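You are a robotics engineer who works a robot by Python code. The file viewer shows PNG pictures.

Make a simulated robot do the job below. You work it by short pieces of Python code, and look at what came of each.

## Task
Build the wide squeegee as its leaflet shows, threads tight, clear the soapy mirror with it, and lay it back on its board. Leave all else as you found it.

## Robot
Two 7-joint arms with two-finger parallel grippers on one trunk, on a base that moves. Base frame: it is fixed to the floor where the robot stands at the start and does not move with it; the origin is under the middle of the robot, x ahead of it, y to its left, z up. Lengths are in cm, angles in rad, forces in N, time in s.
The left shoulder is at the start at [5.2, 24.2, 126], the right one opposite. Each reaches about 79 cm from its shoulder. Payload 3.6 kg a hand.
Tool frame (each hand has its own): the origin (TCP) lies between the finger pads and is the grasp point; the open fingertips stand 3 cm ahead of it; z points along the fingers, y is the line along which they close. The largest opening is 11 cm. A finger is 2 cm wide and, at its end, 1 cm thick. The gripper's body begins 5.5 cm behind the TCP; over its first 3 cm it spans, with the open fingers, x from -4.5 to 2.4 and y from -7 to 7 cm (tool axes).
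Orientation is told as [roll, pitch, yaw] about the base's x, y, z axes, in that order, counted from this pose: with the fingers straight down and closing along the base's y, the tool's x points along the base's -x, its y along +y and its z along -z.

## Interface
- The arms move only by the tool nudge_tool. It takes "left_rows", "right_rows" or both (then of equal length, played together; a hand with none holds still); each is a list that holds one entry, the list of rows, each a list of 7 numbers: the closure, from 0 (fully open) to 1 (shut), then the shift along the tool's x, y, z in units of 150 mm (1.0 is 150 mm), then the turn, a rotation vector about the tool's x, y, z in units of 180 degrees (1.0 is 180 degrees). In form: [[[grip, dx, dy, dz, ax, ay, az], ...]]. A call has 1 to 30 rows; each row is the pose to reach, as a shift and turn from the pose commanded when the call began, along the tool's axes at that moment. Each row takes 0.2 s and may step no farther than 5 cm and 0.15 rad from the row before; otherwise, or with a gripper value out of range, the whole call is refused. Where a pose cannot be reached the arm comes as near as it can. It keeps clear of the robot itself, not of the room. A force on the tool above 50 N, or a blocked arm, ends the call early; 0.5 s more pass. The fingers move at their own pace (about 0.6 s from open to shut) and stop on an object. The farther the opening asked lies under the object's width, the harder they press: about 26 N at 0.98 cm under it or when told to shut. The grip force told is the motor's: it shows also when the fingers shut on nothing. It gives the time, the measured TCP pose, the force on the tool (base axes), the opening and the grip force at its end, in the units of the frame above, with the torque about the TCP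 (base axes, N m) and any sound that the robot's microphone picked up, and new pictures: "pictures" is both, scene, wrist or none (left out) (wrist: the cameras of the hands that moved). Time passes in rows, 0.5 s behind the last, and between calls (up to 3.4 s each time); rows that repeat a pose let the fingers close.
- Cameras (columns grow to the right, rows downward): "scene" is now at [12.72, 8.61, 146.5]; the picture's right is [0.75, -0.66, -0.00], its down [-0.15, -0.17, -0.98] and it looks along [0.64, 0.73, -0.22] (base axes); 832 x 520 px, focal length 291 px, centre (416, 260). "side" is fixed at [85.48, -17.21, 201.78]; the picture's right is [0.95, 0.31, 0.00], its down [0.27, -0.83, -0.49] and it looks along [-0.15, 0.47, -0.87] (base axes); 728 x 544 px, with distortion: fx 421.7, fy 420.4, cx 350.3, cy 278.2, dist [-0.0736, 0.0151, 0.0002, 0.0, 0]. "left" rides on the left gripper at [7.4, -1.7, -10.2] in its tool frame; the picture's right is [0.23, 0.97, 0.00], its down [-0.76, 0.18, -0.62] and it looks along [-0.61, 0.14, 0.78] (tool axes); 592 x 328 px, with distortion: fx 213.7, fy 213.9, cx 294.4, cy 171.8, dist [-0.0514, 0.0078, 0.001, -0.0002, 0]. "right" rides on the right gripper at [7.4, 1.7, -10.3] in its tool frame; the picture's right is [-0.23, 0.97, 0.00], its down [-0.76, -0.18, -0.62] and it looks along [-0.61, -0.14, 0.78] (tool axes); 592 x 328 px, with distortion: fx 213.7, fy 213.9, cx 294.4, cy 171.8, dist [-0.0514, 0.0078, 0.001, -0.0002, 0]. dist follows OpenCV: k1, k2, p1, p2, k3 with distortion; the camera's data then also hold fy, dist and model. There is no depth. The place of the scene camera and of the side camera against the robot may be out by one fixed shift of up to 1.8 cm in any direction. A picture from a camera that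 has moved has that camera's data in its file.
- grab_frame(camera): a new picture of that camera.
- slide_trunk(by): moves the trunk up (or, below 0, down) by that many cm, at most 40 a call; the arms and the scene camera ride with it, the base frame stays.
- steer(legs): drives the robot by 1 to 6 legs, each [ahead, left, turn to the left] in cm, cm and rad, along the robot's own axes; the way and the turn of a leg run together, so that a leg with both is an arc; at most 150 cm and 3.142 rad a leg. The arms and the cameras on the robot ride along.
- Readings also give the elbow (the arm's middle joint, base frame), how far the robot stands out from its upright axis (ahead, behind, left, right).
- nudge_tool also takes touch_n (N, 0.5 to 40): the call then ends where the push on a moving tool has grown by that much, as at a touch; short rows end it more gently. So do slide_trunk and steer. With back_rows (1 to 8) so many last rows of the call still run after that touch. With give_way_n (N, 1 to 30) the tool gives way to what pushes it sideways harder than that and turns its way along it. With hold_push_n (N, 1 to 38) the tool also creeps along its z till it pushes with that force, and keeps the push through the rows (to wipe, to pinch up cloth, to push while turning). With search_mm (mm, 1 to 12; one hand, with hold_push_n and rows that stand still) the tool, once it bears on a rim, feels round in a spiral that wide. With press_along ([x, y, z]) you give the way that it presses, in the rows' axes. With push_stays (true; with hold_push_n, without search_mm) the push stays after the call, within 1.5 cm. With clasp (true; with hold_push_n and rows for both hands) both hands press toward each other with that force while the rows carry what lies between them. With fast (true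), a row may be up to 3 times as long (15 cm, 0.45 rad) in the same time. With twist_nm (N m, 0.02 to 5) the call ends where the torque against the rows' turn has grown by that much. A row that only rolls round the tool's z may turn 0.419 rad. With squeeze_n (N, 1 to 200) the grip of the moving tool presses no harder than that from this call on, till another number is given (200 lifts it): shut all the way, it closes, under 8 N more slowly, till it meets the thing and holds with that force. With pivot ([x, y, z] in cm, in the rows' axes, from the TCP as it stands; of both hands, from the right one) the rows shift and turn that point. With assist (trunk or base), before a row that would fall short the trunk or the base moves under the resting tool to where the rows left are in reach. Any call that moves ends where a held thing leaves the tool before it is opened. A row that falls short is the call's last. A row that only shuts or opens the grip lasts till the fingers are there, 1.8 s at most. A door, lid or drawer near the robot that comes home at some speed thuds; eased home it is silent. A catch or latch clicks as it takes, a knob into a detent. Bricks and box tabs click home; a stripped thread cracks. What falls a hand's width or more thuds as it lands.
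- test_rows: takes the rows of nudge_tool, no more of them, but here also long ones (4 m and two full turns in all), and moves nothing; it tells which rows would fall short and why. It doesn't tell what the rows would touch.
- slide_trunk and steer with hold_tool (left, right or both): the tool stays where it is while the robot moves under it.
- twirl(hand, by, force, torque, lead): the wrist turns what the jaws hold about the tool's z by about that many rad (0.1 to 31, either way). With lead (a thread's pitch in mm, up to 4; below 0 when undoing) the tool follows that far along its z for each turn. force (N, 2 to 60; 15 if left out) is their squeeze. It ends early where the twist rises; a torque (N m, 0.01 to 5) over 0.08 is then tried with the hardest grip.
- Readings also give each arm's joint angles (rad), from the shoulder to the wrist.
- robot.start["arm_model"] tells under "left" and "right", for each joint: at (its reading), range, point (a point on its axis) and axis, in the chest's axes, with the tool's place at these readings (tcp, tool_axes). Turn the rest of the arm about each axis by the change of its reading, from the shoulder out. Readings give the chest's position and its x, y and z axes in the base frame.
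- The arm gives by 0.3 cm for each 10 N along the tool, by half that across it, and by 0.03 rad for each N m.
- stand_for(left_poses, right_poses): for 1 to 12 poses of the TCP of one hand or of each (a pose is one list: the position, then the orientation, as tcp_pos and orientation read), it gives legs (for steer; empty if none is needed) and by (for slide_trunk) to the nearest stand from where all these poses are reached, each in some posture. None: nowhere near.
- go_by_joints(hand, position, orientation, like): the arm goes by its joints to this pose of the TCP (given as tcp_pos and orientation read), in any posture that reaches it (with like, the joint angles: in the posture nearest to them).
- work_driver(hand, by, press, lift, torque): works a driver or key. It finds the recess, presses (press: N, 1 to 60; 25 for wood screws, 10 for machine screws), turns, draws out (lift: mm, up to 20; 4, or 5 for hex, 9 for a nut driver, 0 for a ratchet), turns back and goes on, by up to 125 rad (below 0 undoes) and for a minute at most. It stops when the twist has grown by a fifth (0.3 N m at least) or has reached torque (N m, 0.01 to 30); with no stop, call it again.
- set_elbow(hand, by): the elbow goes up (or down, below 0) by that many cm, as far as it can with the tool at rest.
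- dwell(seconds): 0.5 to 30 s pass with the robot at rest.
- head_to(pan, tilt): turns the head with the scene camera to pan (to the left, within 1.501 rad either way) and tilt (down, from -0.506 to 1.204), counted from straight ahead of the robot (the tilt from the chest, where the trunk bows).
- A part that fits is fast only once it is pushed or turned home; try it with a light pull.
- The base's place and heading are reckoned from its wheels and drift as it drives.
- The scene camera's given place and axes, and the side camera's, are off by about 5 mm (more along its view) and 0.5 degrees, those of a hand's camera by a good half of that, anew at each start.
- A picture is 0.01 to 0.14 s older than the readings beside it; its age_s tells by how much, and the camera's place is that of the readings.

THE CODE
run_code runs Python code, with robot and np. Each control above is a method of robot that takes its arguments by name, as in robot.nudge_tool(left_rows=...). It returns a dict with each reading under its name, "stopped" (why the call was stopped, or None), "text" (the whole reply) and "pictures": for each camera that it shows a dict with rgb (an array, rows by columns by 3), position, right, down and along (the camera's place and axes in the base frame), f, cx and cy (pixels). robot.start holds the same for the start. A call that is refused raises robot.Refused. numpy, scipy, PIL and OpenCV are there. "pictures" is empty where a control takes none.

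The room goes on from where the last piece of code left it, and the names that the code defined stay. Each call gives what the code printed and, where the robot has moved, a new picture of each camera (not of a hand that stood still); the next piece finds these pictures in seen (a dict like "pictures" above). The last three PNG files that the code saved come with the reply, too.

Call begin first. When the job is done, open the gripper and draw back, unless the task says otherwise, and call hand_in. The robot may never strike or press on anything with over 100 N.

Request:
begin()

```text
The code runs in /workdir/runs/start0.
t: 0.0
left_tcp_pos: [46.42, 47.65, 140.35]
left_orientation: [0.0, -0.001, 0.146]
left_force: [0.4, -0.2, -0.1]
left_moment: [0.03, 0.02, 0.02]
left_gripper_width: 10.99
left_finger_force: 0.0
left_joint angles: [2.295, 0.052, 1.456, 0.763, -0.15, 2.861, 1.03]
left_elbow: [29.74, 29.07, 144.83]
right_tcp_pos: [45.16, -13.44, 130.81]
right_orientation: [0.0, -0.001, -0.001]
right_force: [-0.6, -1.2, 0.3]
right_moment: [0.02, -0.01, -0.03]
right_gripper_width: 10.99
right_finger_force: 0.1
right_joint angles: [2.367, 0.475, -1.82, 1.508, -1.681, 2.112, -2.869]
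right_elbow: [27.64, -36.04, 144.31]
trunk travel left (down, up): [-37.5, 38.8]
robot x, y, heading: [0.29, 0.37, -0.0]
stands out: [52.3, 32.4, 54.7, 43.1]
chest position: [3.29, -0.08, 126.22]
chest axes: [[0.996, 0.0, -0.0892], [0.0, 1.0, -0.0001], [0.0892, 0.0001, 0.996]]
head pan, tilt: [0.852, 0.222]
at 0 s; pictures: scene, right, left, side
```

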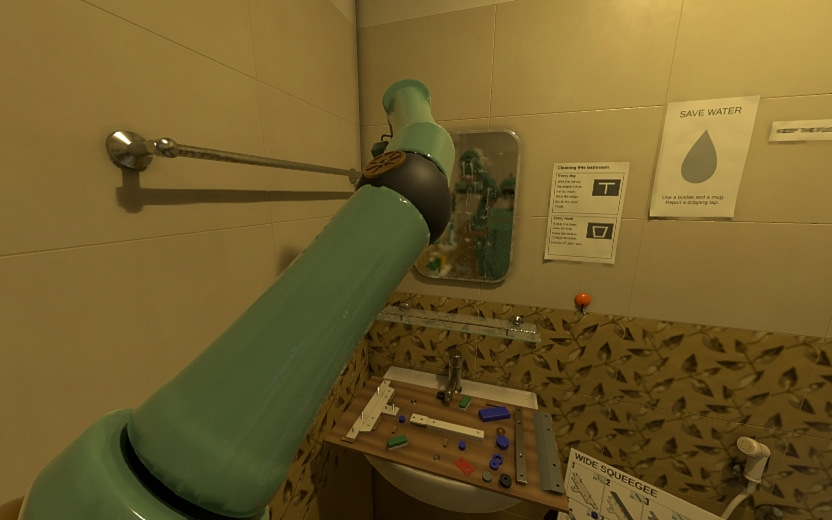

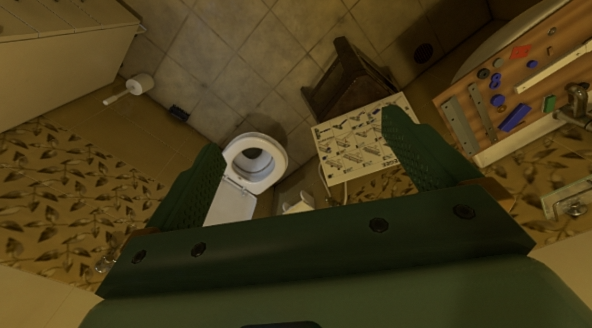

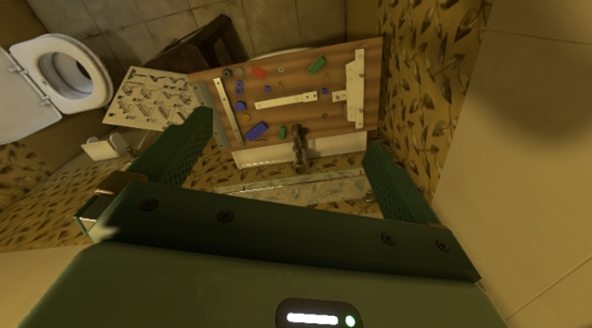

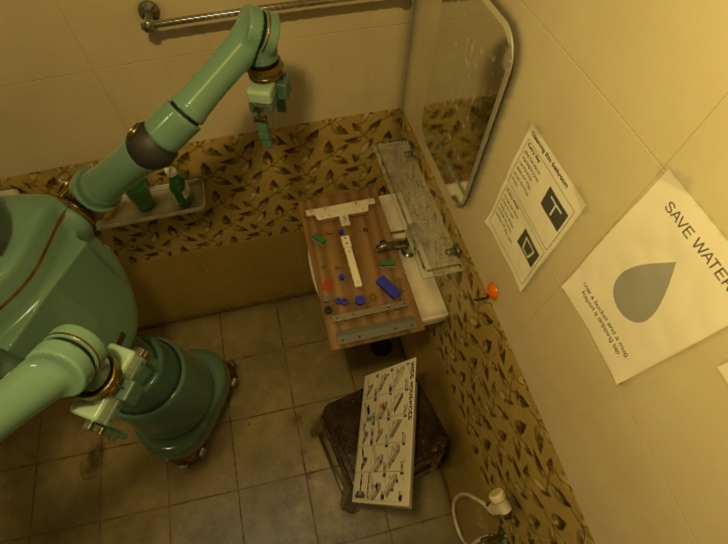

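```python
import json, os, cv2
from PIL import Image
print(robot.start.keys())
for k,v in robot.start.items():
    if k not in('pictures','text'): print(k, v)
for k,p in robot.start['pictures'].items():
    print(k,{a:b for a,b in p.items() if a!='rgb'})
r=robot.head_to(pan=0.15,tilt=0.8)
print(r['text'])
print(os.getcwd(), os.listdir('.'))
```

```text
dict_keys(['stopped', 'text', 't', 'left_tcp_pos', 'left_orientation', 'left_force', 'left_moment', 'left_gripper_width', 'left_finger_force', 'left_joint angles', 'left_elbow', 'right_tcp_pos', 'right_orientation', 'right_force', 'right_moment', 'right_gripper_width', 'right_finger_force', 'right_joint angles', 'right_elbow', 'trunk travel left (down, up)', 'robot x, y, heading', 'stands out', 'chest position', 'chest axes', 'head pan, tilt', 'pictures', 'arm_model'])
stopped None
t 0.0
left_tcp_pos [46.42, 47.65, 140.35]
left_orientation [0.0, -0.001, 0.146]
left_force [0.4, -0.2, -0.1]
left_moment [0.03, 0.02, 0.02]
left_gripper_width 10.99
left_finger_force 0.0
left_joint angles [2.295, 0.052, 1.456, 0.763, -0.15, 2.861, 1.03]
left_elbow [29.74, 29.07, 144.83]
right_tcp_pos [45.16, -13.44, 130.81]
right_orientation [0.0, -0.001, -0.001]
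right_force [-0.6, -1.2, 0.3]
right_moment [0.02, -0.01, -0.03]
right_gripper_width 10.99
right_finger_force 0.1
right_joint angles [2.367, 0.475, -1.82, 1.508, -1.681, 2.112, -2.869]
right_elbow [27.64, -36.04, 144.31]
trunk travel left (down, up) [-37.5, 38.8]
robot x, y, heading [0.29, 0.37, -0.0]
stands out [52.3, 32.4, 54.7, 43.1]
chest position [3.29, -0.08, 126.22]
chest axes [[0.996, 0.0, -0.0892], [0.0, 1.0, -0.0001], [0.0892, 0.0001, 0.996]]
head pan, tilt [0.852, 0.222]
arm_model {'left': {'at': [2.29458, 0.05323, 1.45543, 0.76219, -0.14975, 2.8599, 1.03027], 'range': [[-1.15192, 2.96706], [-0.40143, 2.56563], [-2.56563, 2.56563], [0.03491, 2.51327], [-2.86234, 2.86234], [-2.86234, 2.86234], [-3.00197, 3.00197]], 'point': [[1.93, 17.36, 0.02], [1.93, 24.16, 0.02], [8.93, 24.66, 6.22], [24.93, 28.71, 20.82], [30.93, 33.39, 26.78], [39.96, 47.56, 36.84], [40.45, 47.56, 31.37]], 'axis': [[0.0, -1.0, -0.0001], [-0.6626, -0.0001, 0.749], [-0.7479, -0.0532, -0.6617], [-0.6536, -0.1149, 0.7481], [-0.4611, -0.7233, -0.514], [-0.7127, -0.5482, 0.4377], [-0.0897, -0.0006, 0.996]], 'slides': [False, False, False, False, False, False, False], 'tcp': [41.66, 47.57, 17.92], 'tool_axes': [[-0.9856, -0.1439, -0.0889], [-0.1434, 0.9896, -0.0123], [0.0897, 0.0006, -0.996]]}, 'right': {'at': [2.36702, 0.47403, -1.82003, 1.50831, -1.68005, 2.11167, -2.86862], 'range': [[-1.15192, 2.96706], [-0.40143, 2.56563], [-2.56563, 2.56563], [0.03491, 2.51327], [-2.86234, 2.86234], [-2.86234, 2.86234], [-3.00197, 3.00197]], 'point': [[1.93, -17.38, 0.02], [1.93, -24.18, 0.02], [7.76, -28.45, 5.98], [22.75, -35.91, 20.29], [29.3, -29.73, 23.81], [39.55, -13.43, 27.4], [40.04, -13.43, 21.92]], 'axis': [[0.0, -1.0, -0.0001], [0.7151, 0.0001, -0.699], [0.6219, -0.4565, 0.6362], [-0.6143, 0.2194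, 0.7579], [0.5235, 0.832, 0.1835], [-0.1883, 0.834, -0.5187], [0.0889, 0.0004, -0.996]], 'slides': [False, False, False, False, False, False, False], 'tcp': [41.24, -13.42, 8.48], 'tool_axes': [[-0.996, -0.0003, -0.0889], [-0.0003, 1.0, 0.0003], [0.0889, 0.0004, -0.996]]}}
scene {'position': array([ 12.72,   8.61, 146.5 ]), 'right': array([ 7.523e-01, -6.588e-01, -3.000e-04]), 'down': array([-0.1454, -0.1656, -0.9754]), 'along': array([ 0.6426,  0.7339, -0.2204]), 'f': 290.6, 'cx': 416.0, 'cy': 260.0, 'age_s': 0.032}
right {'position': array([ 37.73, -11.78, 141.09]), 'right': array([ 0.2276,  0.9737, -0.0011]), 'down': array([ 0.7628, -0.1776,  0.6219]), 'along': array([ 0.6054, -0.1423, -0.7831]), 'f': 213.7, 'cx': 294.4, 'cy': 171.8, 'fy': 213.9, 'dist': array([-0.0514,  0.0078,  0.001 , -0.0002,  0.    ]), 'model': 'radial', 'age_s': 0.049}
left {'position': array([ 39.26,  44.85, 150.57]), 'right': array([-3.664e-01,  9.305e-01,  2.000e-04]), 'down': array([0.7277, 0.2864, 0.6233]), 'along': array([ 0.5798,  0.2285, -0.782 ]), 'f': 213.7, 'cx': 294.4, 'cy': 171.8, 'fy': 213.9, 'dist': array([-0.0514,  0.0078,  0.001 , -0.0002,  0.    ]), 'model': 'radial', 'age_s': 0.029}
side {'position': array([ 85.48, -17.21, 201.78]), 'right': array([0.951 , 0.3092, 0.    ]), 'down': array([ 0.2694, -0.8283, -0.4912]), 'along': array([-0.1519,  0.4672, -0.871 ]), 'f': 421.7, 'cx': 350.3, 'cy': 278.2, 'fy': 420.4, 'dist': array([-0.0736,  0.0151,  0.0002,  0.    ,  0.    ]), 'model': 'radial', 'age_s': 0.031}
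t: 1.5
left_tcp_pos: [46.41, 47.68, 140.25]
left_orientation: [0.0, -0.001, 0.146]
left_force: [-0.3, -0.7, 1.0]
left_moment: [0.04, 0.0, -0.04]
left_gripper_width: 10.99
left_finger_force: 0.1
left_joint angles: [2.297, 0.052, 1.459, 0.761, -0.154, 2.861, 1.03]
left_elbow: [29.74, 29.07, 144.83]
right_tcp_pos: [45.16, -13.45, 130.85]
right_orientation: [0.0, 0.001, -0.001]
right_force: [-0.9, -0.4, -0.1]
right_moment: [0.0, 0.0, 0.01]
right_gripper_width: 10.99
right_finger_force: 0.2
right_joint angles: [2.368, 0.473, -1.82, 1.506, -1.681, 2.114, -2.871]
right_elbow: [27.53, -36.01, 144.3]
trunk travel left (down, up): [-37.5, 38.8]
robot x, y, heading: [0.29, 0.37, -0.0]
stands out: [52.3, 32.4, 54.6, 43.1]
chest position: [3.29, -0.08, 126.22]
chest axes: [[0.996, 0.0, -0.0892], [0.0, 1.0, -0.0001], [0.0892, 0.0001, 0.996]]
head pan, tilt: [0.152, 0.798]
/workdir/runs/start0 ['now.json', '.link', '.new', '.mark', '.shown', 'printed.txt', 'pics']
at 1 s; pictures: scene, side
```

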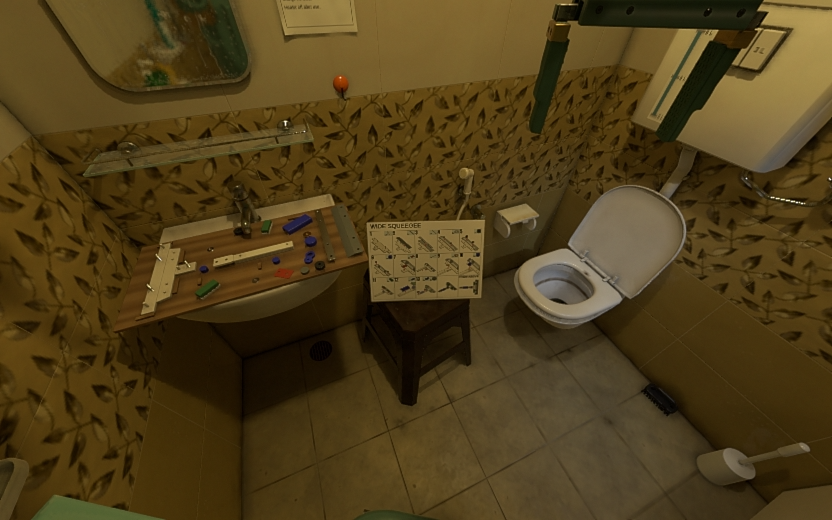

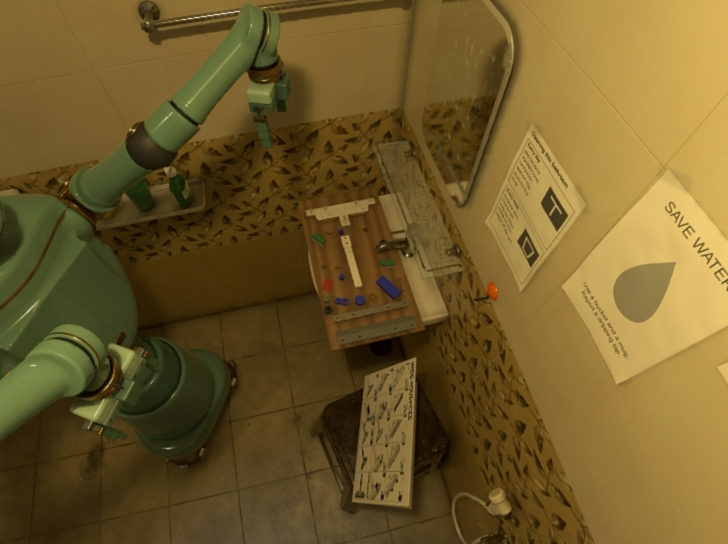

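```python
lib = r'''
import numpy as np, cv2, json, os
from PIL import Image
from scipy.spatial.transform import Rotation as Rot
np.set_printoptions(precision=3, suppress=True, linewidth=150)
R0=np.diag([-1.,1.,-1.])
def o2R(o): return Rot.from_euler('xyz',o).as_matrix()@R0
def R2o(R): return Rot.from_matrix(R@R0.T).as_euler('xyz')
def Kd(p):
    K=np.array([[p['f'],0,p['cx']],[0,p.get('fy',p['f']),p['cy']],[0,0,1.]])
    d=np.array(p.get('dist',np.zeros(5)),float)
    return K,d
def camR(p):
    M=np.stack([p['right'],p['down'],p['along']],1).astype(float)
    u,s,vt=np.linalg.svd(M); return u@vt
def ray(p,uv):
    K,d=Kd(p)
    x=cv2.undistortPointsIter(np.array(uv,float).reshape(1,1,2),K,d,None,None,(cv2.TERM_CRITERIA_COUNT|cv2.TERM_CRITERIA_EPS,50,1e-9)).ravel()
    v=camR(p)@np.array([x[0],x[1],1.]); return np.array(p['position'],float), v/np.linalg.norm(v)
def proj(p,X):
    X=np.array(X,float).reshape(-1,3); K,d=Kd(p)
    Xc=(X-np.array(p['position']))@camR(p)
    uv,_=cv2.projectPoints(Xc,np.zeros(3),np.zeros(3),K,d); return uv.reshape(-1,2).squeeze()
def onz(p,uv,z):
    o,v=ray(p,uv); return o+v*(z-o[2])/v[2]
def onplane(p,uv,P,n):
    o,v=ray(p,uv); return o+v*np.dot(np.array(P)-o,n)/np.dot(v,n)
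def tri(*obs):
    A=np.zeros((3,3));b=np.zeros(3);rs=[]
    for p,uv in obs:
        o,v=ray(p,uv);M=np.eye(3)-np.outer(v,v);A+=M;b+=M@o;rs.append((o,M))
    X=np.linalg.solve(A,b)
    return X,[round(float(np.linalg.norm(M@(X-o))),2) for o,M in rs]
def crop(p,box,s=4,name='c.png',grid=0,gain=1.0):
    im=p['rgb'] if isinstance(p,dict) else p
    x0,y0,x1,y1=[int(round(b)) for b in box]
    x0=max(x0,0);y0=max(y0,0);x1=min(x1,im.shape[1]);y1=min(y1,im.shape[0])
    c=np.clip(im[y0:y1,x0:x1].astype(float)*gain,0,255).astype(np.uint8)
    c=cv2.resize(c,None,fx=s,fy=s,interpolation=cv2.INTER_CUBIC)
    if grid:
        for x in range((x0//grid+1)*grid,x1,grid):
            X=int((x-x0+.5)*s); cv2.line(c,(X,0),(X,8),(0,255,255),1); cv2.putText(c,str(x),(X-12,20),0,.4,(0,255,255),1)
        for y in range((y0//grid+1)*grid,y1,grid):
            Y=int((y-y0+.5)*s); cv2.line(c,(0,Y),(8,Y),(0,255,255),1); cv2.putText(c,str(y),(10,Y+4),0,.4,(0,255,255),1)
    if name: Image.fromarray(c).save(name)
    return c
'''
open('lib.py','w').write(lib); exec(lib)
S0=robot.start['pictures']; sc=seen['scene']; sd=seen['side']
for n,a,b in [('leaf TL',(367,222),(416,358)),('leaf TR',(485,220),(410,509)),('leaf BL',(372,302),(363,376)),('leaf BR',(481,298),(352,502)),
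  ('board FL',(113,330),(304,200)),('board FR',(366,261),(331,350)),('blue',(297,224),(388,287)),('green',(207,290),(319,240)),('red',(284,273),(327,285))]:
    print(n,tri((sc,a),(sd,b)))
crop(sc,(340,200,510,320),6,'a.png',gain=1.4)
crop(sc,(100,180,380,340),4,'b.png',gain=1.4,grid=20)
crop(sd,(280,170,470,370),5,'c.png',gain=1.4,grid=20)
```

```text
leaf TL (array([91.715, 29.978, 76.443]), [0.68, 0.68])
leaf TR (array([100.768, -11.281,  75.234]), [0.79, 0.79])
leaf BL (array([76.244, 26.884, 50.929]), [0.74, 0.74])
leaf BR (array([ 85.442, -13.931,  49.444]), [0.83, 0.83])
board FL (array([38.265, 73.136, 82.659]), [0.45, 0.45])
board FR (array([66.859, 22.33 , 83.311]), [0.89, 0.89])
blue (array([77.236, 46.695, 85.017]), [0.58, 0.58])
green (array([50.227, 56.992, 85.003]), [0.7, 0.7])
red (array([58.574, 41.772, 84.438]), [0.63, 0.63])
at 1 s; pictures: a.png, b.png, c.png
```

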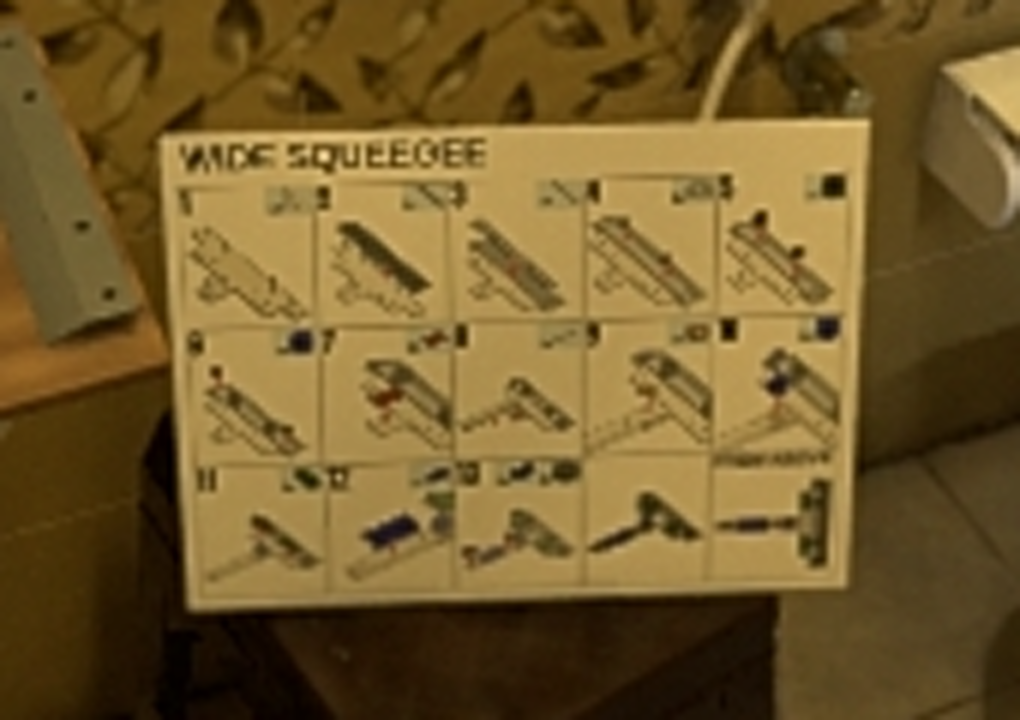

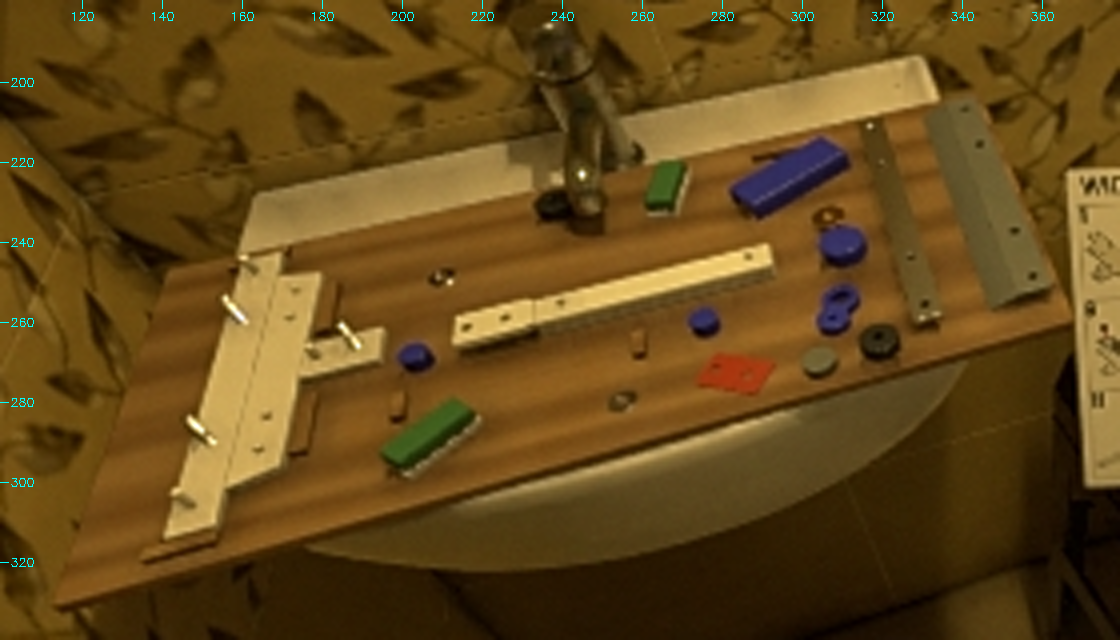

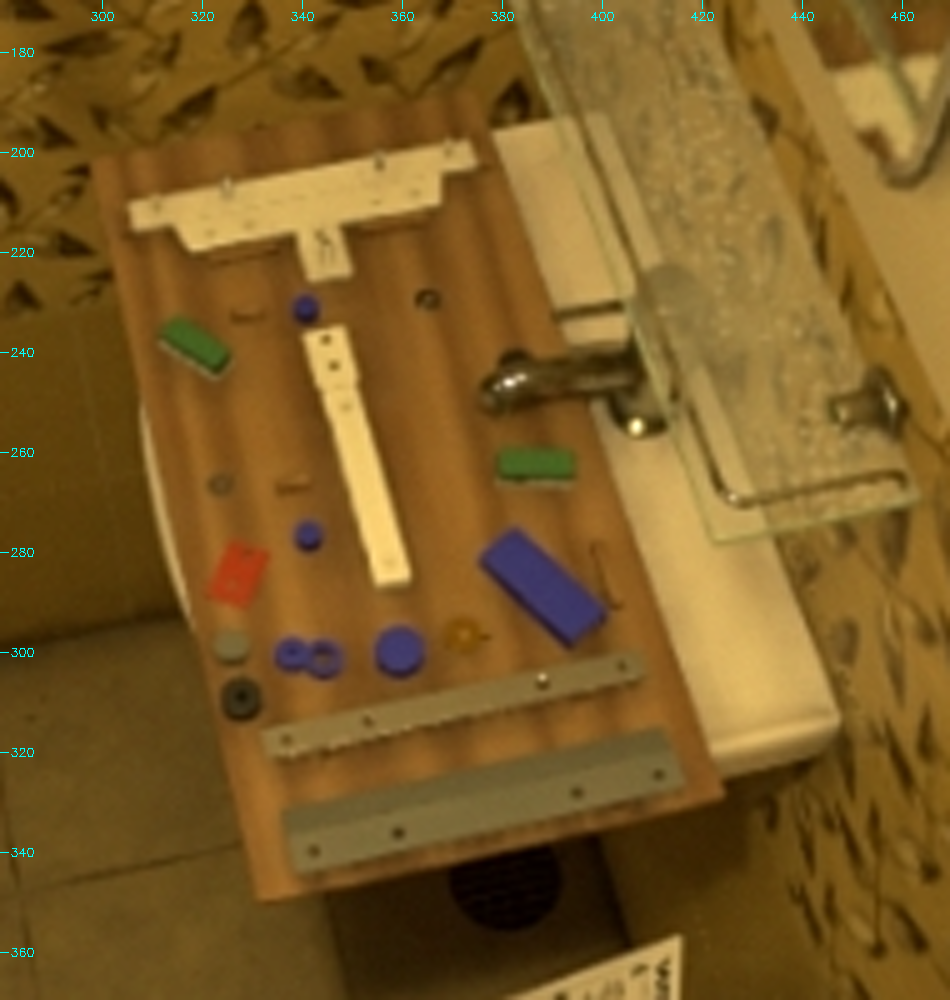

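```python
import time
for n,uv in [('corner',(243,357)),('leftwall',(243,515)),('front',(360,322)),('front2',(510,273)),('stool leg',(408,404)),('stool leg2',(467,365)),('stool leg3',(368,341))]:
    print(n,onz(sc,uv,0))
s0=S0['scene']
print('shelf FR',tri((sc,(313,138)),(sd,(423,278)),(s0,(541,341))))
print('shelf FL',tri((sc,(82,176)),(sd,(374,144))))
print('tap tip',tri((sc,(246,231)),(sd,(380,247))))
print('hook',tri((sc,(341,83)),(sd,(493,290)),(s0,(583,300))))
print('bar',tri((s0,(128,149)),(sd,(149,13))))
r=robot.head_to(pan=1.3,tilt=0.7); sL=r['pictures']['scene']; Image.fromarray(sL['rgb']).save('a.png')
r=robot.head_to(pan=0.3,tilt=0.0); sM=r['pictures']['scene']; Image.fromarray(sM['rgb']).save('b.png')
crop(sM,(300,200,520,400),5,'c.png',gain=1.3)
r=robot.head_to(pan=-1.2,tilt=0.7)
```

```text
corner [68.345 98.685  0.   ]
leftwall [12.368 64.699  0.   ]
front [97.267 45.719  0.   ]
front2 [147.335 -39.631   0.   ]
stool leg [58.866 11.909  0.   ]
stool leg2 [ 81.357 -14.043   0.   ]
stool leg3 [86.641 38.22   0.   ]
shelf FR (array([ 86.716,  40.224, 107.211]), [0.35, 0.74, 0.65])
shelf FL (array([ 60.831,  82.728, 107.214]), [0.23, 0.23])
tap tip (array([70.868, 59.343, 86.114]), [0.22, 0.22])
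hook (array([102.902,  36.443, 116.236]), [0.31, 0.47, 0.56])
bar (array([ 11.237,  61.799, 151.776]), [0.41, 0.41])
at 7 s; pictures: scene, side, a.png, b.png, c.png
```

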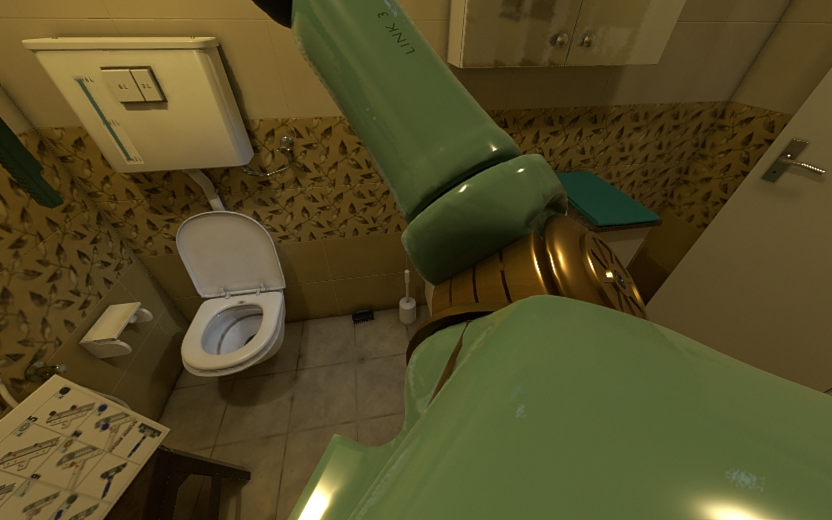

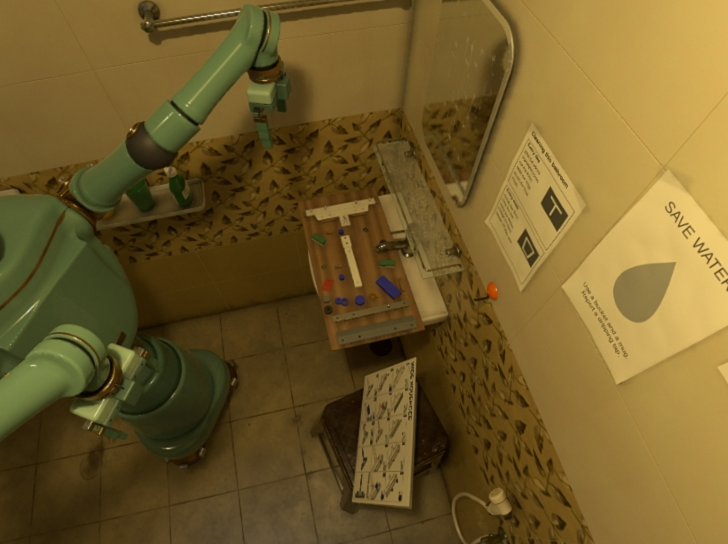

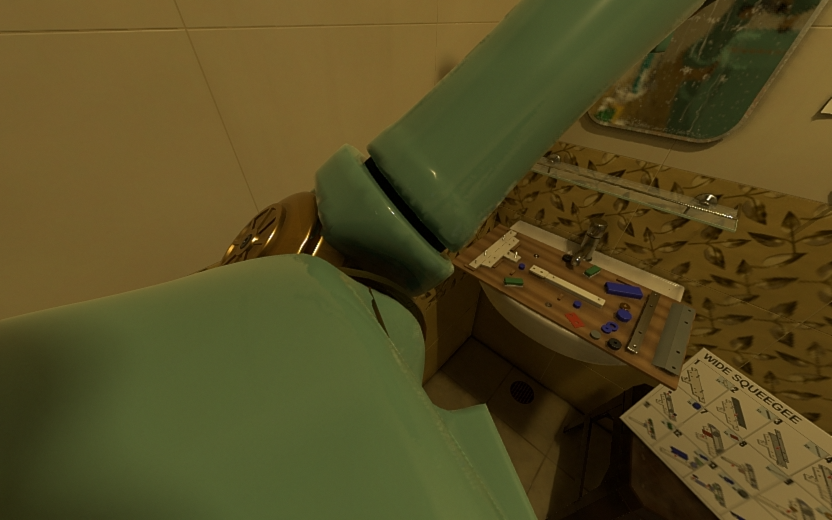

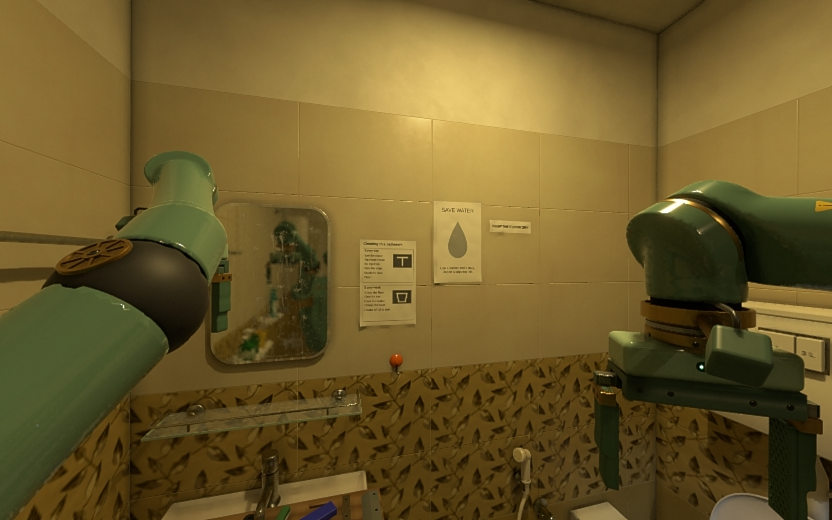

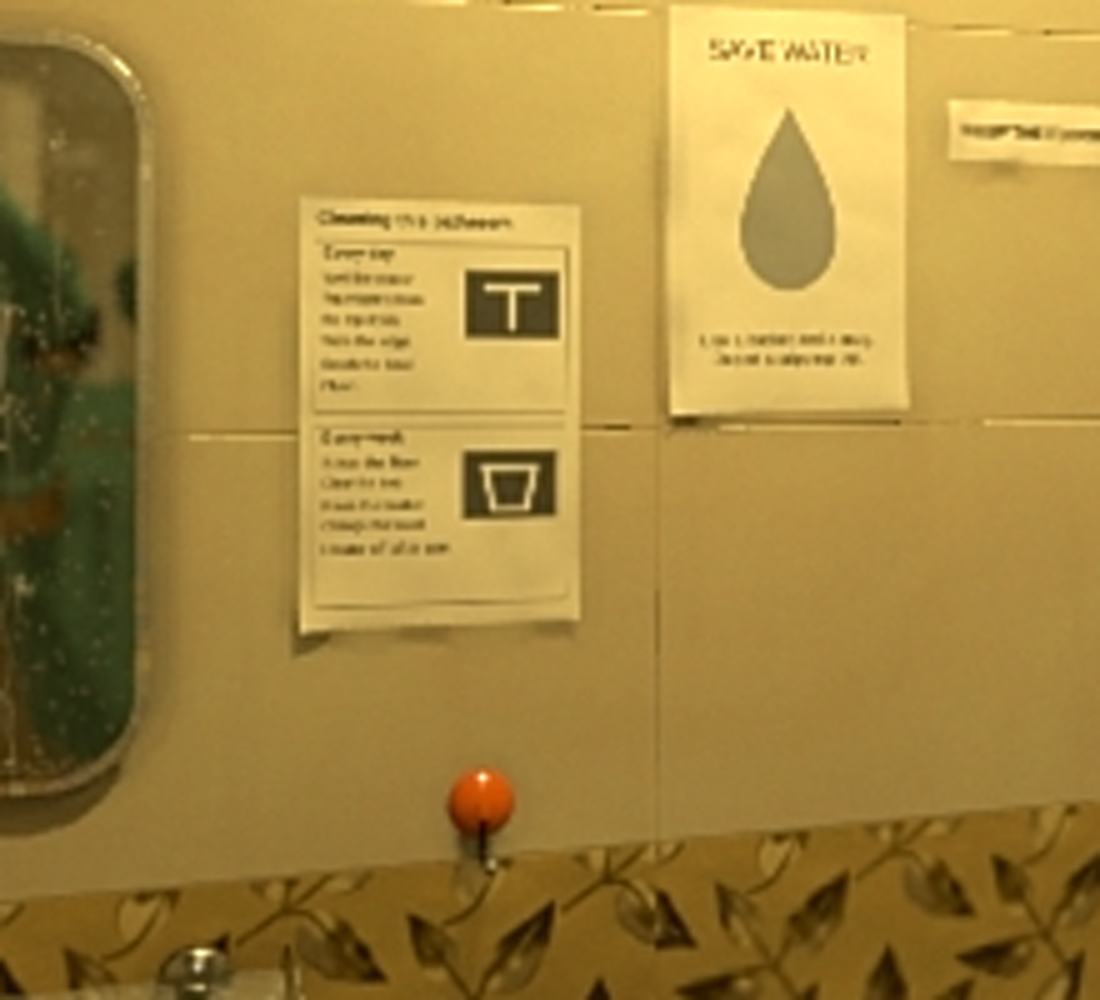

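```python
lib2 = r'''
TH=0.53
def Rz(a): return Rot.from_rotvec([0,0,a]).as_matrix()
def Rx(a): return Rot.from_rotvec([a,0,0]).as_matrix()
def Ry(a): return Rot.from_rotvec([0,a,0]).as_matrix()
W=Rz(TH)   # room axes in base frame
def b2r(X): return np.array(X,float)@W
def r2b(X): return np.array(X,float)@W.T
def upd(r):
    for k,v in r.items():
        if k not in ('pictures',): ST[k]=v
    return r
def pose(h):
    return np.array(ST[h+'_tcp_pos'],float), o2R(ST[h+'_orientation'])
def rpose(h):
    p,R=pose(h); return b2r(p), W.T@R
def down(yaw=0.,pitch=0.,roll=0.):  # room-frame orientation
    return o2R([roll,pitch,yaw])
def show(h,r=None):
    p,R=rpose(h)
    print(f"t={ST['t']} {h} room p={p} o={R2o(R)} F={b2r(ST[h+'_force'])} M={b2r(ST[h+'_moment'])} w={ST[h+'_gripper_width']} gf={ST[h+'_finger_force']} elbow={b2r(ST[h+'_elbow'])} q={ST[h+'_joint angles']} stopped={ST['stopped']}")
    ex=extra()
    if ex: print('   >>',ex)
KNOWN=('t:','left_','right_','trunk travel','robot x','stands out','chest ','head pan')
def extra():
    return ' | '.join(l for l in ST['text'].splitlines() if l.strip() and not l.startswith(KNOWN))
def mkrows(h,wps,grip,step=3.,astep=0.1,start=None):
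    p0,Rs=rpose(h) if start is None else start
    rows=[];pp,Rp=p0,Rs
    for p,R in wps:
        p=pp if p is None else np.array(p,float); R=Rp if R is None else R
        rv=Rot.from_matrix(Rp.T@R).as_rotvec()
        n=max(1,int(np.ceil(max(np.linalg.norm(p-pp)/step,np.linalg.norm(rv)/astep)-1e-9)))
        for i in range(1,n+1):
            pi=pp+(p-pp)*i/n; Ri=Rp@Rot.from_rotvec(rv*i/n).as_matrix()
            rows.append([float(grip)]+list(map(float,Rs.T@(pi-p0)/15))+list(map(float,Rot.from_matrix(Rs.T@Ri).as_rotvec()/np.pi)))
        pp,Rp=p,R
    return rows
def nudge(h,rows,**kw):
    r=upd(robot.nudge_tool(**{h+'_rows':[rows]},**kw)); GR[h]=rows[-1][0]; return r
def mv(h,p=None,R=None,grip=None,step=3.,astep=0.1,quiet=False,**kw):
    g=GR[h] if grip is None else grip
    p0,Rs=rpose(h)
    p=p0 if p is None else np.array(p,float); R=Rs if R is None else R
    for it in range(6):
        rows=mkrows(h,[(p,R)],g,step,astep)
        last=len(rows)<=30
        r=nudge(h,rows[:30] if last else rows[:25],**kw)
        if last or r['stopped']: break
    if not quiet or r['stopped']: show(h)
    return r
def rel(h,d,**kw):
    g=kw.pop('grip',None); g=GR[h] if g is None else g
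    step=kw.pop('step',2.); quiet=kw.pop('quiet',False)
    p0,Rs=rpose(h)
    r=nudge(h,mkrows(h,[(p0+np.array(d,float),None)],g,step),**kw)
    if not quiet: show(h)
    return r
def test(h,wps,step=400,astep=3.):
    rows=mkrows(h,wps,GR[h],step,astep)
    r=robot.test_rows(**{h+'_rows':[rows]}); return r['text']
def w2g(w): return float(np.clip(1-w/11.,0,1))
def grip(h,w,n=1,**kw):
    r=nudge(h,[[w2g(w),0,0,0,0,0,0]]*n,**kw); show(h); return r
def toroom(p):
    q=dict(p)
    for k in('position','right','down','along'): q[k]=b2r(p[k])
    return q
def pic(c):
    r=robot.grab_frame(camera=c); q=toroom(r['pictures'][c]); 
    if c in('left','right'): q['tcp']=rpose(c)
    return q
def TC(h):
    s=1 if h=='right' else -1
    pos=np.array([7.4,1.7*s,-10.25]); M=np.array([[-.228*s,.974,0],[-.763,-.178*s,-.622],[-.605,-.142*s,.783]]).T
    u,_,vt=np.linalg.svd(M); return pos,u@vt
def lookpose(h,campos,along,up):
    a=np.array(along,float);a/=np.linalg.norm(a); d=-np.array(up,float); d-=a*(d@a); d/=np.linalg.norm(d)
    C=np.stack([np.cross(d,a),d,a],1); pos,M=TC(h); R=C@M.T
    return np.array(campos)-R@pos,R
'''
open('lib2.py','w').write(lib2); ST={}; GR={'left':0.,'right':0.}; exec(lib2)
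upd(r); show('left'); show('right')
sdr=toroom(sd)
for uv in [(203,183),(100,205),(178,165)]:
    print(uv,onplane(sdr,uv,(0,50.6,0),(0,1,0)),onplane(sdr,uv,(0,44,0),(0,1,0)))
for uv in [(236,375),(195,465),(130,440)]: print('base',onz(sdr,uv,6))
print(test('left',[(r2b([0,0,0])+b2r([36,22,125]),None)]))
```

```text
t=6.9 left room p=[ 64.093  17.685 140.26 ] o=[ 0.    -0.001 -0.384] F=[0.288 0.295 0.4  ] M=[-0.057  0.022 -0.02 ] w=10.99 gf=0.1 elbow=[ 40.221   9.639 144.67 ] q=[2.295, 0.054, 1.456, 0.761, -0.15, 2.861, 1.03] stopped=None
t=6.9 right room p=[ 32.165 -34.435 130.85 ] o=[-0.     0.001 -0.531] F=[ 0.741 -0.318  0.3  ] M=[-0.036 -0.002  0.01 ] w=10.99 gf=0.0 elbow=[  5.549 -44.987 144.3  ] q=[2.368, 0.473, -1.82, 1.506, -1.681, 2.114, -2.871] stopped=None
(203, 183) [36.432 50.6   92.019] [38.171 44.    98.686]
(100, 205) [-0.136 50.6   90.236] [ 3.823 44.    97.011]
(178, 165) [ 31.181  50.6   102.015] [ 33.238  44.    108.074]
base [24.236  9.643  6.   ]
base [  2.781 -27.049   6.   ]
base [-25.822 -10.739   6.   ]
left hand would fall short: row 1 (row 1: joint 1, 2, 3 at its end (1 is at the shoulder); short by 9.2 cm and 0.0 rad; another posture of the arm reaches the last pose; with assist the robot looks for a place from which the rows are in reach)
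at 7 s; pictures: scene, side
```

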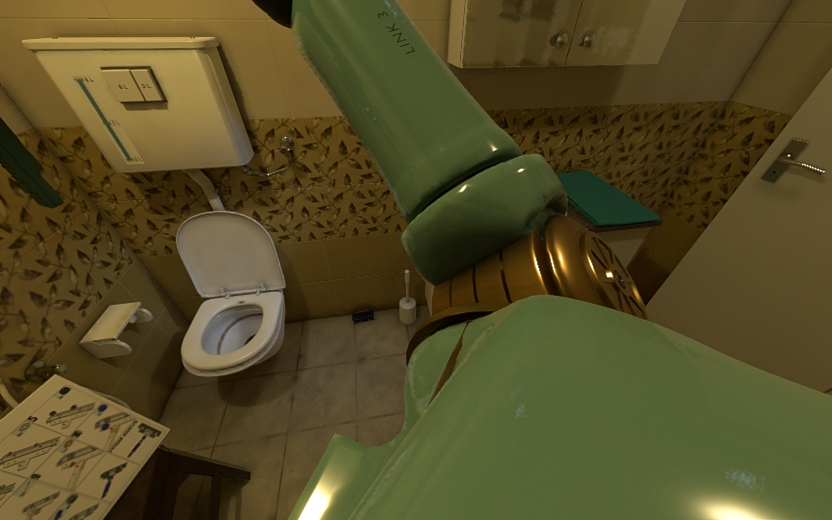

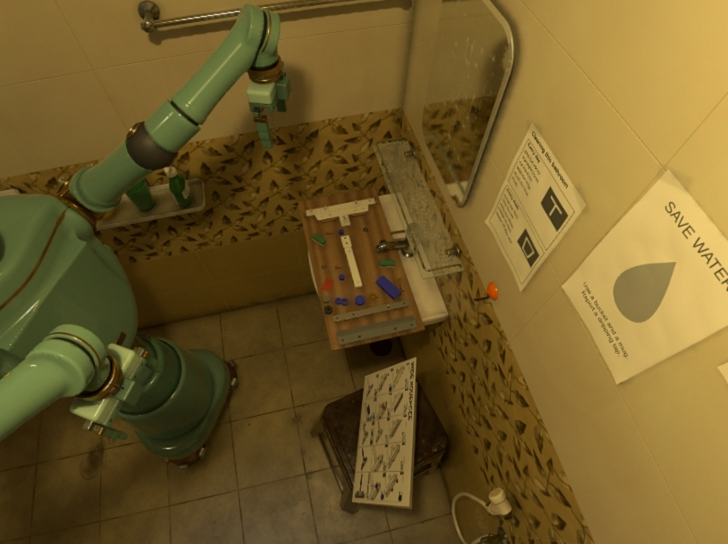

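```python
lib3 = r'''
from scipy.optimize import least_squares
AM=robot.start['arm_model']
def fk_chest(h,q):
    m=AM[h]; T=np.eye(4); pts=[]
    for i in range(7):
        a=np.array(m['axis'][i]);a=a/np.linalg.norm(a);p=np.array(m['point'][i])
        pts.append(T[:3,:3]@p+T[:3,3])
        K=np.array([[0,-a[2],a[1]],[a[2],0,-a[0]],[-a[1],a[0],0]]);t=q[i]-m['at'][i]
        R=np.eye(3)+np.sin(t)*K+(1-np.cos(t))*K@K
        E=np.eye(4);E[:3,:3]=R;E[:3,3]=p-R@p; T=T@E
    return T[:3,:3]@np.array(m['tcp'])+T[:3,3], T[:3,:3]@np.array(m['tool_axes']).T, np.array(pts)
def chest():
    return b2r(ST['chest position']), W.T@np.array(ST['chest axes']).T
def fk(h,q,ch=None):
    c,C=chest() if ch is None else ch
    p,R,pts=fk_chest(h,q); return c+C@p, C@R, c+pts@C.T
def ik(h,p,R,q0,ch=None,w=0.02,marg=0.05):
    lo,hi=np.array(AM[h]['range']).T; q0=np.clip(q0,lo+marg+1e-3,hi-marg-1e-3)
    def f(q):
        pp,RR,_=fk(h,q,ch); return np.r_[pp-p,20*Rot.from_matrix(RR@R.T).as_rotvec(),w*(q-q0)]
    s=least_squares(f,q0,bounds=(lo+marg,hi-marg),max_nfev=60); return s.x,np.linalg.norm(s.fun[:6])
def iks(h,p,R,ch=None,n=40,seed=0):
    rg=np.random.default_rng(seed); lo,hi=np.array(AM[h]['range']).T; out=[]
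    for i in range(n):
        q,e=ik(h,p,R,rg.uniform(lo,hi),ch)
        if e<0.1: out.append((min((q-lo).min(),(hi-q).min()),q,fk(h,q,ch)[2][3]))
    return sorted(out,key=lambda x:-x[0])
def goj(h,p,R,like=None):
    kw={} if like is None else {'like':[float(x) for x in like]}
    r=upd(robot.go_by_joints(hand=h,position=[float(x) for x in r2b(p)],orientation=[float(x) for x in R2o(W@R)],**kw)); show(h); return r
def body():
    print('base room',b2r(ST['robot x, y, heading'][:2]+[0])[:2],'hd',round(ST['robot x, y, heading'][2]-TH,3),'chest',chest()[0],'lean',ST['chest axes'][0][2],'out',ST['stands out'],'trunk',ST['trunk travel left (down, up)'],ST['stopped'],extra())
'''
open('lib3.py','w').write(lib3); exec(lib3)
for h in('left','right'):
    p,R,pts=fk(h,ST[h+'_joint angles']); print(p,rpose(h)[0],R2o(R),pts[[1,3,5]])
body()
for yaw in (0,np.pi/2,np.pi,-np.pi/2):
    print('yaw',yaw)
    for m,q,e in iks('left',np.array([55,15,110.]),down(yaw),n=20)[:5]: print(round(m,2),q,e)
```

```text
[ 64.038  17.523 140.355] [ 64.093  17.685 140.26 ] [-0.    -0.001 -0.386] [[ 16.672  18.141 126.065]
 [ 40.343   9.575 144.737]
 [ 64.025  17.539 159.351]]
[ 32.118 -34.465 131.059] [ 32.165 -34.435 130.85 ] [-0.   -0.   -0.53] [[ -7.766 -23.568 126.07 ]
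 [  5.765 -45.053 144.433]
 [ 32.116 -34.463 150.054]]
base room [0.437 0.173] hd -0.53 chest [  2.798  -1.732 126.22 ] lean -0.0892 out [52.3, 32.4, 54.7, 43.1] trunk [-37.5, 38.8] None 
yaw 0
0.46 [-0.449  1.974  0.405  1.949 -1.755  1.541 -2.537] [ 38.818  37.916 136.109]
0.32 [ 1.833  1.369 -1.672  1.949 -2.166  1.984 -2.685] [ 39.61   39.459 127.357]
0.26 [-0.314  2.304  0.03   1.95   2.436 -1.127  1.202] [ 37.76   32.588 144.203]
0.24 [ 1.4    1.355 -1.18   1.949 -2.305  2.129 -2.763] [ 39.795  39.258 124.763]
0.09 [ 2.512 -0.097  2.475  1.949  0.489  0.901  2.38 ] [ 35.269   5.824 148.082]
yaw 1.5707963267948966
0.53 [-0.622  1.872  0.657  1.949 -1.905  1.702 -1.004] [ 39.146  38.906 132.856]
0.51 [ 1.274  1.341 -1.033  1.949 -2.357  2.182 -1.224] [ 39.85   39.123 123.871]
0.44 [-0.346  2.127  0.191  1.949 -1.553  1.335 -0.949] [ 38.325  35.818 140.243]
0.34 [ 0.851  1.211 -0.494  1.949  2.434 -2.524 -2.612] [ 40.108  37.707 118.977]
0.14 [ 2.473 -0.144  2.424  1.949 -2.075 -0.956  1.233] [ 35.21    4.272 147.191]
yaw 3.141592653589793
0.56 [-0.458  1.965  0.42   1.949 -1.767  1.553  0.602] [ 38.841  38.011 135.868]
0.56 [-0.569  1.894  0.585  1.949 -1.869  1.663  0.578] [ 39.069  38.716 133.643]
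0.44 [ 0.926  1.252 -0.6    1.95   2.39  -2.421 -1.112] [ 40.048  38.198 120.267]
0.32 [ 0.983  1.276 -0.677  1.949 -2.541  2.363  0.223] [ 40.008  38.458 121.072]
0.08 [ 2.262 -0.326  2.166  1.949  0.769  1.248 -1.143] [ 35.131  -1.609 141.925]
yaw -1.5707963267948966
0.56 [-0.493  1.938  0.475  1.949 -1.804  1.593  2.165] [ 38.928  38.295 135.056]
0.52 [ 1.079  1.305 -0.799  1.95   2.344 -2.288  0.373] [ 39.95   38.763 122.172]
0.51 [-0.644  1.863  0.687  1.949 -1.918  1.717  2.133] [ 39.174  38.97  132.557]
0.5 [ 0.996  1.28  -0.693  1.95   2.364 -2.352  0.413] [ 40.001  38.504 121.226]
0.14 [ 0.847  1.209 -0.488  1.95  -2.721  2.531  1.659] [ 40.112  37.672 118.896]
at 7 s; pictures: none, as the robot has not moved
```

```python
def pathchk(h,q1,n=9):
    q0=np.array(ST[h+'_joint angles'])
    for s in np.linspace(0,1,n):
        p,R,pts=fk(h,q0+(q1-q0)*s); print(round(s,2),'tcp',p.round(0),'elb',pts[3].round(0),'wr',pts[5].round(0))
P=np.array([55,2,112.])
q,e=ik('left',P,down(-0.4),np.array([1.8,1.0,-1.4,1.8,-1.9,2.0,-2.7]));print(q,e); pathchk('left',q)
q,e=ik('left',P,down(np.pi-0.4),np.array([1.8,1.0,-1.4,1.8,-1.9,2.0,0.5]));print(q,e); pathchk('left',q)
print(test('left',[((62,5,125),None)]))
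```

```text
[ 1.806  0.985 -1.607  1.801 -2.136  2.005 -2.858] 7.680380590553406e-06
0.0 tcp [ 64.  18. 140.] elb [ 40.  10. 145.] wr [ 64.  18. 159.]
0.12 tcp [ 56.  33. 144.] elb [ 42.  12. 144.] wr [ 60.  26. 161.]
0.25 tcp [ 43.  39. 152.] elb [ 43.  15. 142.] wr [ 55.  30. 164.]
0.38 tcp [ 33.  32. 159.] elb [ 44.  17. 141.] wr [ 50.  29. 167.]
0.5 tcp [ 29.  18. 161.] elb [ 45.  19. 139.] wr [ 47.  23. 168.]
0.62 tcp [ 34.   4. 156.] elb [ 46.  21. 137.] wr [ 47.  14. 165.]
0.75 tcp [ 42.  -5. 144.] elb [ 46.  24. 134.] wr [ 50.   6. 157.]
0.88 tcp [ 51.  -5. 128.] elb [ 46.  26. 132.] wr [ 53.   2. 146.]
1.0 tcp [ 55.   2. 112.] elb [ 46.  29. 129.] wr [ 55.   2. 131.]
[ 1.811  0.985 -1.614  1.801 -2.132  2.     0.285] 8.718028165260633e-06
0.0 tcp [ 64.  18. 140.] elb [ 40.  10. 145.] wr [ 64.  18. 159.]
0.12 tcp [ 56.  33. 144.] elb [ 42.  12. 144.] wr [ 60.  26. 161.]
0.25 tcp [ 43.  39. 152.] elb [ 43.  15. 142.] wr [ 55.  30. 164.]
0.38 tcp [ 33.  32. 159.] elb [ 44.  17. 141.] wr [ 49.  29. 167.]
0.5 tcp [ 29.  18. 161.] elb [ 45.  19. 139.] wr [ 47.  23. 168.]
0.62 tcp [ 34.   4. 156.] elb [ 46.  21. 137.] wr [ 47.  14. 165.]
0.75 tcp [ 42.  -5. 144.] elb [ 46.  24. 134.] wr [ 50.   6. 157.]
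0.88 tcp [ 51.  -5. 128.] elb [ 46.  26. 132.] wr [ 53.   2. 146.]
1.0 tcp [ 55.   2. 112.] elb [ 46.  29. 129.] wr [ 55.   2. 131.]
every row is in reach
at 7 s; pictures: scene, side
```

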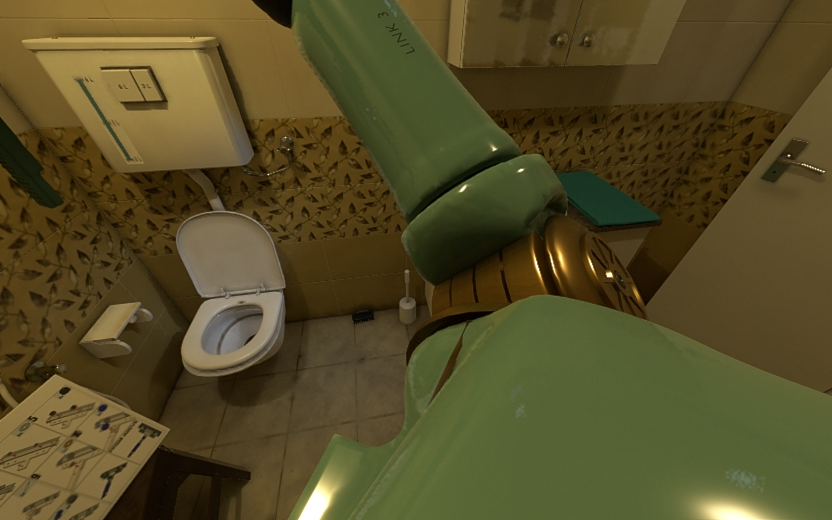

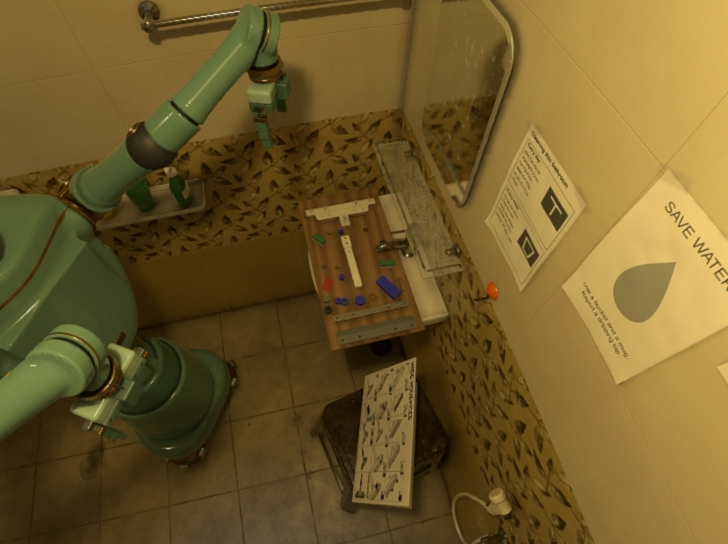

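```python
for P in [(66,5,120),(66,0,112),(62,0,112),(68,10,108)]:
    print(P,test('left',[(P,None)]))
mv('left',(67,8,122))
robot.head_to(pan=0.3,tilt=0.8)
```

```text
(66, 5, 120) every row is in reach
(66, 0, 112) every row is in reach
(62, 0, 112) every row is in reach
(68, 10, 108) every row is in reach
t=9.4 left room p=[ 66.741   7.823 122.05 ] o=[ 0.    -0.001 -0.384] F=[-0.699 -0.402 -1.3  ] M=[0.039 0.047 0.01 ] w=10.99 gf=0.0 elbow=[ 40.418  -1.023 132.7  ] q=[1.847, -0.237, 1.372, 1.169, 0.602, 2.372, 1.433] stopped=None
   >> left joints allow a turn about the tool's z of: [5.236, -1.92]
at 11 s; pictures: scene, left, side
```

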